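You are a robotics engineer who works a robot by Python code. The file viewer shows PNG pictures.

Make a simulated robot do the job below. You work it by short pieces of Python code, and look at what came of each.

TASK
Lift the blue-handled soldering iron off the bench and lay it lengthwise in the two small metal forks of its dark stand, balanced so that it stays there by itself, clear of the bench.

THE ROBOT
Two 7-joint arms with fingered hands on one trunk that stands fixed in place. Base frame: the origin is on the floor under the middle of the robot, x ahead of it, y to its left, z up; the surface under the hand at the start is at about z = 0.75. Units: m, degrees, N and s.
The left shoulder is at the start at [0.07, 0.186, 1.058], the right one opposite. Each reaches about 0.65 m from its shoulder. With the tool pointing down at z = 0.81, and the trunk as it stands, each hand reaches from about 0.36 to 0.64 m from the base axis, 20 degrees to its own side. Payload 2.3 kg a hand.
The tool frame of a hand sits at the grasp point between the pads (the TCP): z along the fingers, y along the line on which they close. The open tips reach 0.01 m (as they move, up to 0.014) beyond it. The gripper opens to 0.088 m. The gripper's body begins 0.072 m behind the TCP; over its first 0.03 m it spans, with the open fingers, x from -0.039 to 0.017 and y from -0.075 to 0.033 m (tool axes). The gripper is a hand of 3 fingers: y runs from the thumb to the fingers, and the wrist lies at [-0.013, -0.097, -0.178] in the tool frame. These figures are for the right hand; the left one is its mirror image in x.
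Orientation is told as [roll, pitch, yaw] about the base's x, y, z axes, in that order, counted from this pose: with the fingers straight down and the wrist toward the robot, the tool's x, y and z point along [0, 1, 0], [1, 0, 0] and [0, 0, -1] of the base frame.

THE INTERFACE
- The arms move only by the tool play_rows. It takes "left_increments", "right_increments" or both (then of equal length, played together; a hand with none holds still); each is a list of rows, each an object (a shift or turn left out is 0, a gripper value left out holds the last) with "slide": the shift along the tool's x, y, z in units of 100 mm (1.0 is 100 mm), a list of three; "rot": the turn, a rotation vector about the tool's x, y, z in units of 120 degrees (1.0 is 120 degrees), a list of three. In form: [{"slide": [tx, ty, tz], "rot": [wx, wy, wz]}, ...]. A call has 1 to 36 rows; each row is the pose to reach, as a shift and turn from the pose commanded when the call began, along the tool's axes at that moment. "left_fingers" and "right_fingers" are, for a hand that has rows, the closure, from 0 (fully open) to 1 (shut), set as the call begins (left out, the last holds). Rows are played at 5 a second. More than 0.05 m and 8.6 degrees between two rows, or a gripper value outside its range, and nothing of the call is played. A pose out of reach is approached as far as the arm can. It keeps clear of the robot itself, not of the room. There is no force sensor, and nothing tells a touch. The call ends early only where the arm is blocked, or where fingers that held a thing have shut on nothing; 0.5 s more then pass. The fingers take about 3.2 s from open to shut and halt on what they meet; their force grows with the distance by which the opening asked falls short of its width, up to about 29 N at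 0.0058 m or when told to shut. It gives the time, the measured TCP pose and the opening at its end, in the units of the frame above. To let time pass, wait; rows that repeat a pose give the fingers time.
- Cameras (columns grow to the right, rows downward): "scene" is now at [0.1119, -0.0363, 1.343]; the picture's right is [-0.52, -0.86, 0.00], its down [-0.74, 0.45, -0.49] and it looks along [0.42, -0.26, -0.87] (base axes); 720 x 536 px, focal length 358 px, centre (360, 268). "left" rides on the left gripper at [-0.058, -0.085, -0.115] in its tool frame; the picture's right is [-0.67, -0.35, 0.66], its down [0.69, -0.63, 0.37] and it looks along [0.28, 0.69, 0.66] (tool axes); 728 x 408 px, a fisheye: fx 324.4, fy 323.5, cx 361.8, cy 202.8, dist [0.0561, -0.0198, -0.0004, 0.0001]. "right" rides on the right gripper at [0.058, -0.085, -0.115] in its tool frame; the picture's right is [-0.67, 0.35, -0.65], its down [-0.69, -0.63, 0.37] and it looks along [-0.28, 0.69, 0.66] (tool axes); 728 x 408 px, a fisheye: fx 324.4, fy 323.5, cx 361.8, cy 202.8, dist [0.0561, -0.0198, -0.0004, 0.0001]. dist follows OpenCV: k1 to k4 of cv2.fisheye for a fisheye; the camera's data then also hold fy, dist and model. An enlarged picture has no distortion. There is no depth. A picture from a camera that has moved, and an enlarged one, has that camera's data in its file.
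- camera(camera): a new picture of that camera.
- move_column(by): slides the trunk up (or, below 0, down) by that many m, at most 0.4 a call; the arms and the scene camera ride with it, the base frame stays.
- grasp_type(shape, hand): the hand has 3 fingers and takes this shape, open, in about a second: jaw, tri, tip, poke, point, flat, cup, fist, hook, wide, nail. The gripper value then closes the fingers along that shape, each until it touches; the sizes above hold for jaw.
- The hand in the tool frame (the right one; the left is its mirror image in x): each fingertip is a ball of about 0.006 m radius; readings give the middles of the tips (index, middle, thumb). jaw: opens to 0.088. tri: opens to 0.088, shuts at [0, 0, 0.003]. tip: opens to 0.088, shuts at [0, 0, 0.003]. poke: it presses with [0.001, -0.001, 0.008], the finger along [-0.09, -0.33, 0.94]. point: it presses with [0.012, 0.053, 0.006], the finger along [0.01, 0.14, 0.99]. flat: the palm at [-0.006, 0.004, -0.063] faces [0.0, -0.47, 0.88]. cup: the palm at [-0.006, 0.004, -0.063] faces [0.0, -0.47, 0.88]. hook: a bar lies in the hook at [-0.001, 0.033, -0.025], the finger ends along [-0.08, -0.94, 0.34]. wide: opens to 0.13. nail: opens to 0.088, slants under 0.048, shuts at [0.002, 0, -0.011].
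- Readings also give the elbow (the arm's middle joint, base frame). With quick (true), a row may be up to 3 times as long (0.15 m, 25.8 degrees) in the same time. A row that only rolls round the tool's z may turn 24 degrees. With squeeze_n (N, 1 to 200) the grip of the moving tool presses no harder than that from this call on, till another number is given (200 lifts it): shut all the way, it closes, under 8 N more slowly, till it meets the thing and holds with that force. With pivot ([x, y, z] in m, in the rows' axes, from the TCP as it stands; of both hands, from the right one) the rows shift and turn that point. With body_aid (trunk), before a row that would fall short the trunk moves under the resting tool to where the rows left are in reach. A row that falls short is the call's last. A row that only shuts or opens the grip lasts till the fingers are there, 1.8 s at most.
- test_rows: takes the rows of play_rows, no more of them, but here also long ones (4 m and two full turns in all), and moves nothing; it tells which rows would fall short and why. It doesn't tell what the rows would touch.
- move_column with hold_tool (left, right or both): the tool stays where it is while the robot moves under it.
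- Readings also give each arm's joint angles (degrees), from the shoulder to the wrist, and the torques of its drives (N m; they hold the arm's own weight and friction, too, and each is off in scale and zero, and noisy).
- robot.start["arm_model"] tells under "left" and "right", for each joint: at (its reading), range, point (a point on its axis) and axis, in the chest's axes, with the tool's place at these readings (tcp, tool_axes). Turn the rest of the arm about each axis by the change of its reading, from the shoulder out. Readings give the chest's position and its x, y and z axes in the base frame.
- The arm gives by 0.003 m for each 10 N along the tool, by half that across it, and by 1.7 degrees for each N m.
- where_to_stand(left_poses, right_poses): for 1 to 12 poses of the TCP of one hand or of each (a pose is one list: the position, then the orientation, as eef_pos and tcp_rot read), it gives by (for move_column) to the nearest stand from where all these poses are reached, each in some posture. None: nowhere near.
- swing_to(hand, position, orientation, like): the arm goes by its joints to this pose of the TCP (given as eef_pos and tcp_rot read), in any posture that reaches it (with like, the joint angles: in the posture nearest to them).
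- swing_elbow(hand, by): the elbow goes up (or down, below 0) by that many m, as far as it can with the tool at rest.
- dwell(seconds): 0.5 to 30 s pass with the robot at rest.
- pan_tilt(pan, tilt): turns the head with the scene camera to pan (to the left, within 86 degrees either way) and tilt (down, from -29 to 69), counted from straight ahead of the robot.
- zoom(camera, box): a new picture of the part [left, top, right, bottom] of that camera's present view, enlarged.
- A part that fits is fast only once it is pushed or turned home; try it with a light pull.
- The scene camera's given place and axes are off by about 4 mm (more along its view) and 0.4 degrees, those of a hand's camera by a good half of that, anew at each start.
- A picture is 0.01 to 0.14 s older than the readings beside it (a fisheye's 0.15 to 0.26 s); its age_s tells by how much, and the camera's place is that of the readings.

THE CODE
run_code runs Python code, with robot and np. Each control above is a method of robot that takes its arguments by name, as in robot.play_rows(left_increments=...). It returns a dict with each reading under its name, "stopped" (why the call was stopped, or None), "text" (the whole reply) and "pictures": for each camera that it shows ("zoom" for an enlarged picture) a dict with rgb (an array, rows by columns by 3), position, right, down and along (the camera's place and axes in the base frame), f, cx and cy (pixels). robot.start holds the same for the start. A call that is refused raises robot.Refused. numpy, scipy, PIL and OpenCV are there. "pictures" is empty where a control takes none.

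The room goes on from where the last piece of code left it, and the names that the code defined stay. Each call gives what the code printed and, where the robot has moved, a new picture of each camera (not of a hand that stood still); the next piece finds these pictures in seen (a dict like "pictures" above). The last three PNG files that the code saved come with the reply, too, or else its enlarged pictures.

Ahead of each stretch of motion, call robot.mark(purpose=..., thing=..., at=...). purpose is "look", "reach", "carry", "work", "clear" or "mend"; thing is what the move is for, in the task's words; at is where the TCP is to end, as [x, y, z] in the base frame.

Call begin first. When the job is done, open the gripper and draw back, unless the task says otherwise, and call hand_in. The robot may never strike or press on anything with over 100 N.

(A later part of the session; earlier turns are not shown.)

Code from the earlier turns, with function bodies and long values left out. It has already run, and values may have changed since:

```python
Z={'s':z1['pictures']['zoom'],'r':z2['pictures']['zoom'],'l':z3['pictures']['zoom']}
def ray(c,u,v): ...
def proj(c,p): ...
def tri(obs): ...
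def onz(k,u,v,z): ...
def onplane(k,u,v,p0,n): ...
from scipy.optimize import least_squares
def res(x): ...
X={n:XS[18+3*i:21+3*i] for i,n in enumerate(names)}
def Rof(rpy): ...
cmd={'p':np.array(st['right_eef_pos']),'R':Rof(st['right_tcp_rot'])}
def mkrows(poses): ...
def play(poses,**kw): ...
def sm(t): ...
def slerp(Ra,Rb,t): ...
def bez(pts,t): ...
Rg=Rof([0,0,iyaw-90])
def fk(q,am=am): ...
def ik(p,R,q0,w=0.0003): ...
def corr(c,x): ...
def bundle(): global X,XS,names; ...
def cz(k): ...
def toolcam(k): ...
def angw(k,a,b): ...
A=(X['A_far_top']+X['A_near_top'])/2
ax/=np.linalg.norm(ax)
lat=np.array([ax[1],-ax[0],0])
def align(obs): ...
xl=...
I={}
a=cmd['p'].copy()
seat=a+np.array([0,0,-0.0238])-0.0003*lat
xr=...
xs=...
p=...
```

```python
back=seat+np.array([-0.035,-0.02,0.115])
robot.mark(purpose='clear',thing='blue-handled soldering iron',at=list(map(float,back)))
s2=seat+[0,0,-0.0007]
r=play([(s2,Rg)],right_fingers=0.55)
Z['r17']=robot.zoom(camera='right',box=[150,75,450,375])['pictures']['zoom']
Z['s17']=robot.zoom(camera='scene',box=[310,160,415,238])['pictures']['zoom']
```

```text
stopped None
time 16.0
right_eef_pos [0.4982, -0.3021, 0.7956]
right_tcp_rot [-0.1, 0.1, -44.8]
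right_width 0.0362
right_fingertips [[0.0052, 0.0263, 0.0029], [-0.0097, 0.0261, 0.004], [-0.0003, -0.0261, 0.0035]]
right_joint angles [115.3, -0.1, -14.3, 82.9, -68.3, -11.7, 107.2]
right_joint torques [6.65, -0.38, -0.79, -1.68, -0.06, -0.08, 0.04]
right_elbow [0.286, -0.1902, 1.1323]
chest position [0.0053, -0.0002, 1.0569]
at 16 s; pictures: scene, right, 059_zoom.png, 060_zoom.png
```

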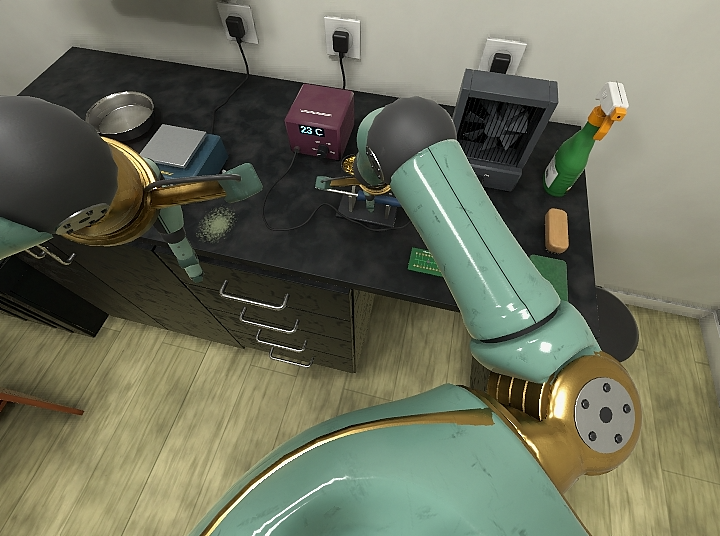

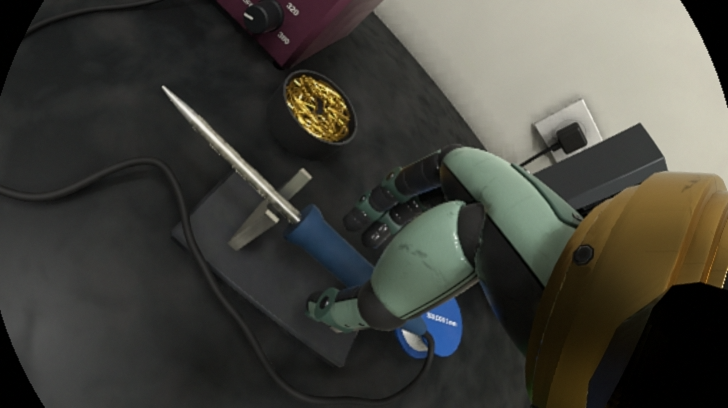

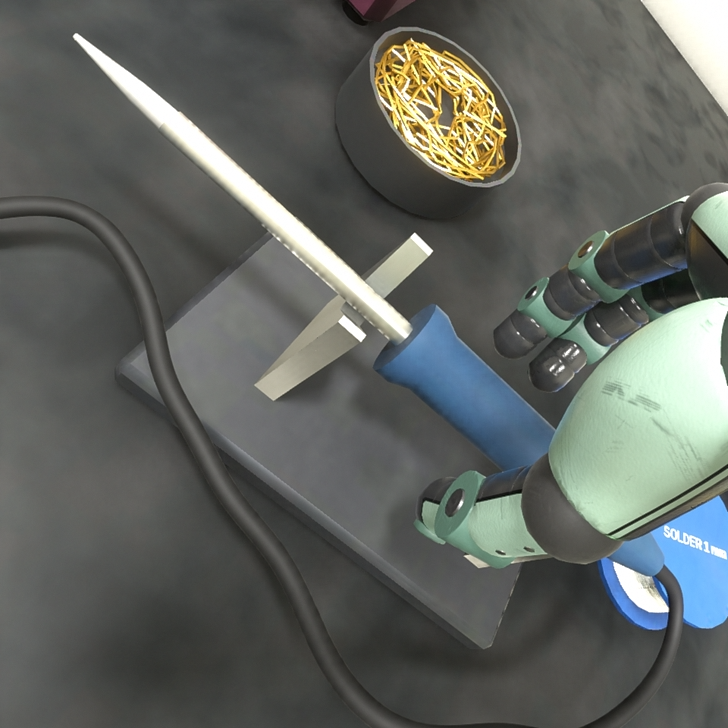

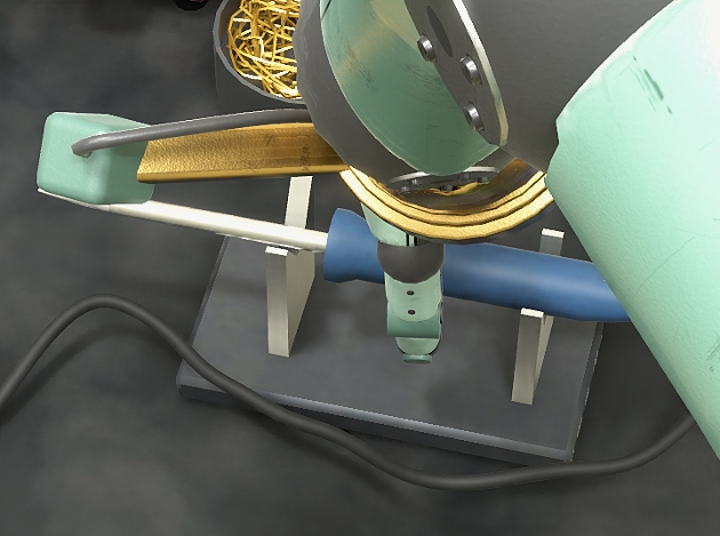

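```python
a=cmd['p'].copy()
pt=[(bez([a,a+[0,0,0.05],a+[0,0,0.09],back],sm(t)),Rg) for t in np.linspace(0,1,10)[1:]]
tt=robot.test_rows(right_increments=mkrows(pt))['text'];print(tt)
if 'every row' in tt:
    r=play(pt,right_fingers=0.0)
    Z['r18']=robot.zoom(camera='right',box=[150,150,380,380])['pictures']['zoom']
    Z['l18']=robot.zoom(camera='left',box=[545,40,715,135])['pictures']['zoom']
    Z['s18']=robot.zoom(camera='scene',box=[310,160,415,238])['pictures']['zoom']
```

```text
every row is in reach
right fingertips at the last pose, as now bent (base frame): [[0.486, -0.337, 0.907], [0.475, -0.347, 0.907], [0.446, -0.304, 0.908]]
stopped None
time 18.2
right_eef_pos [0.462, -0.3206, 0.9109]
right_tcp_rot [0.0, 0.0, -44.8]
right_width 0.0855
right_fingertips [[0.0052, 0.0495, 0.0023], [-0.0089, 0.051, 0.0025], [-0.0001, -0.0497, 0.0007]]
right_joint angles [144.5, 10.6, -8.4, 99.4, -65.5, -23.8, 87.8]
right_joint torques [5.07, -1.0, 0.35, -2.26, -0.08, -0.06, -0.02]
right_elbow [0.2181, -0.2321, 1.2271]
chest position [0.0051, -0.0019, 1.0577]
at 18 s; pictures: scene, right, 064_zoom.png, 065_zoom.png, 066_zoom.png
```

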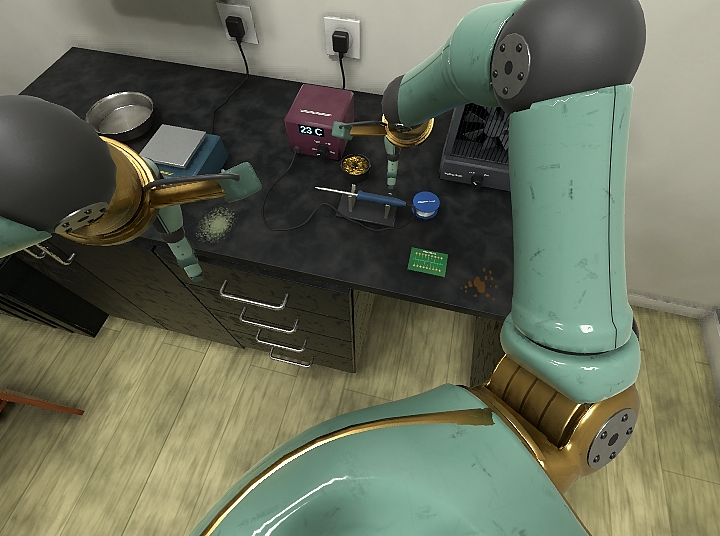

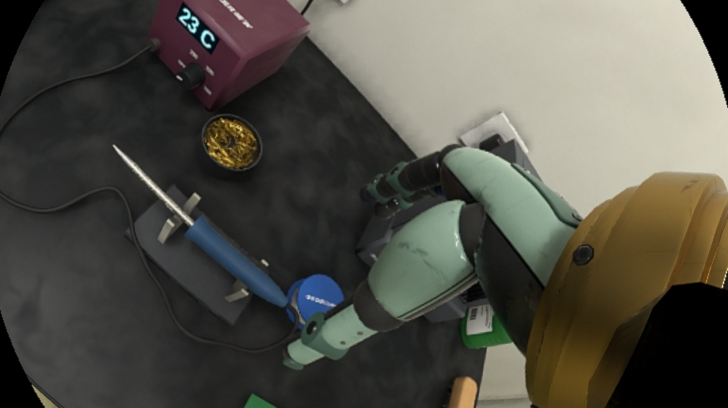

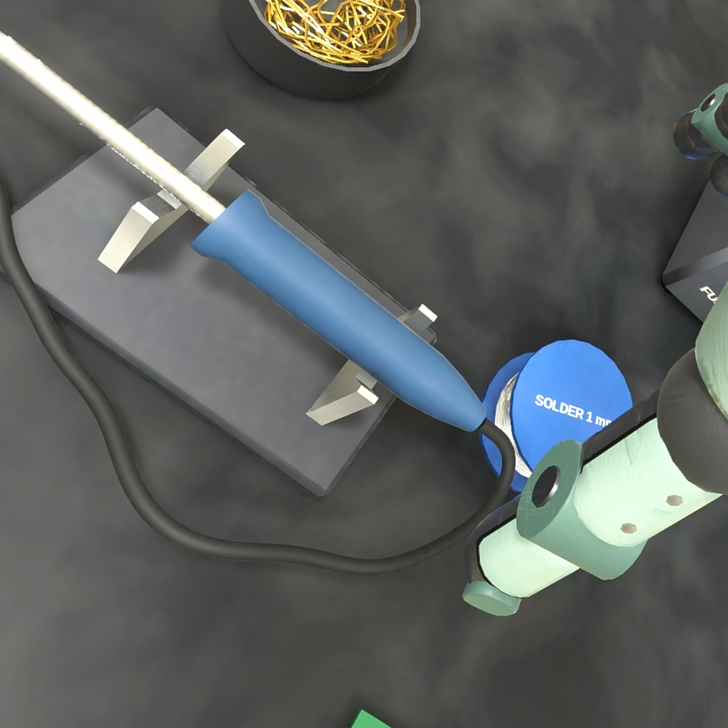

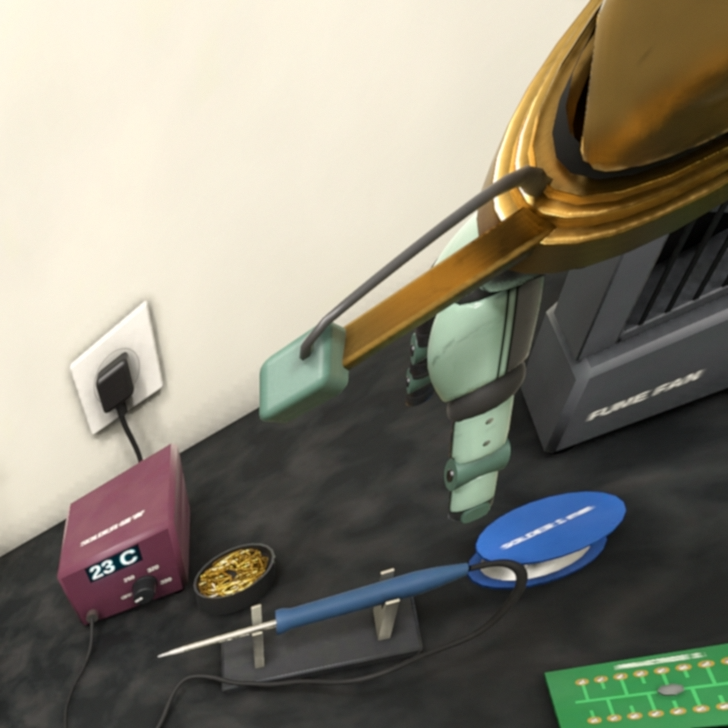

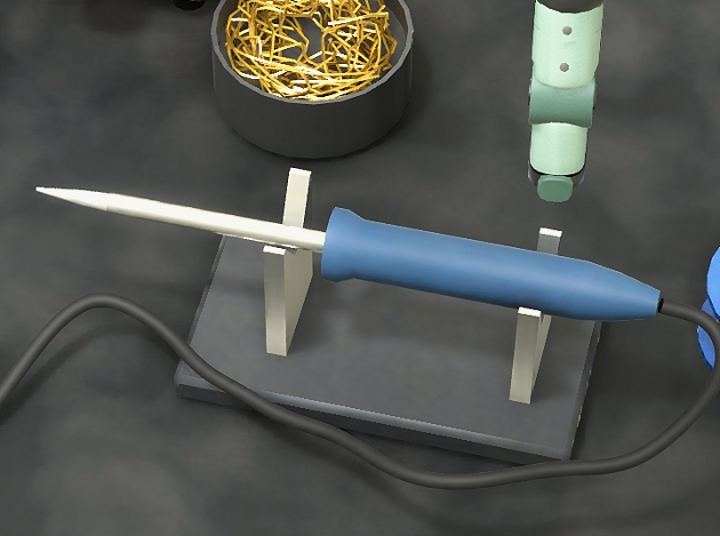

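```python
robot.dwell(seconds=3)
Z['s19']=robot.zoom(camera='scene',box=[310,160,415,238])['pictures']['zoom']
Z['r19']=robot.zoom(camera='right',box=[150,150,380,380])['pictures']['zoom']
```

```text
at 21 s; pictures: scene, 069_zoom.png, 070_zoom.png
```

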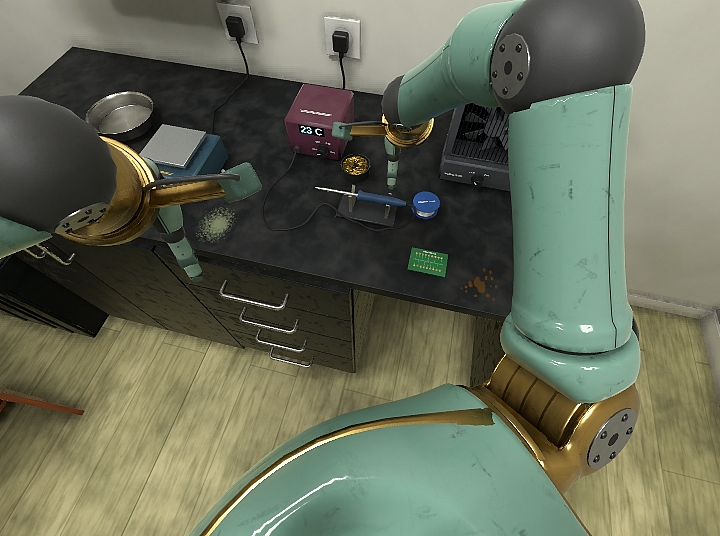

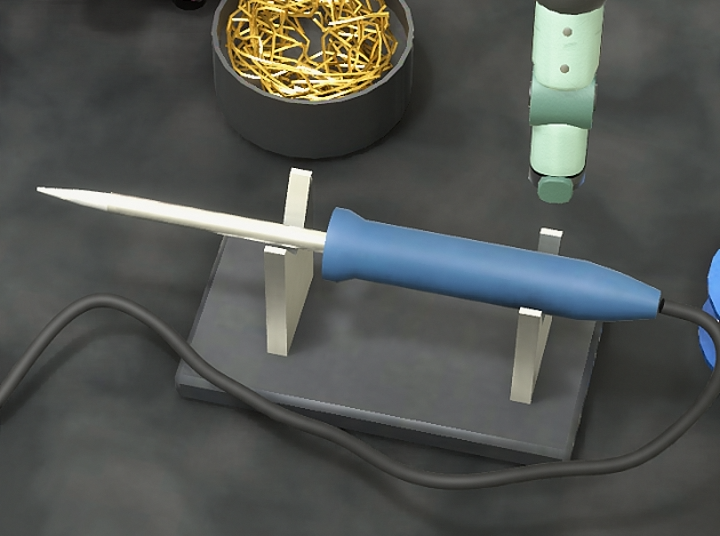

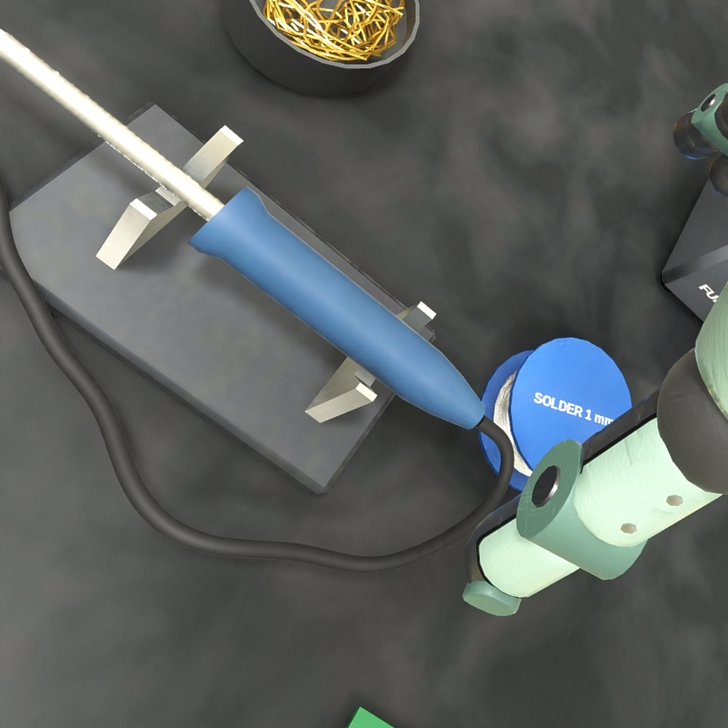

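Request:
hand_in()

```text
Handed in.
```

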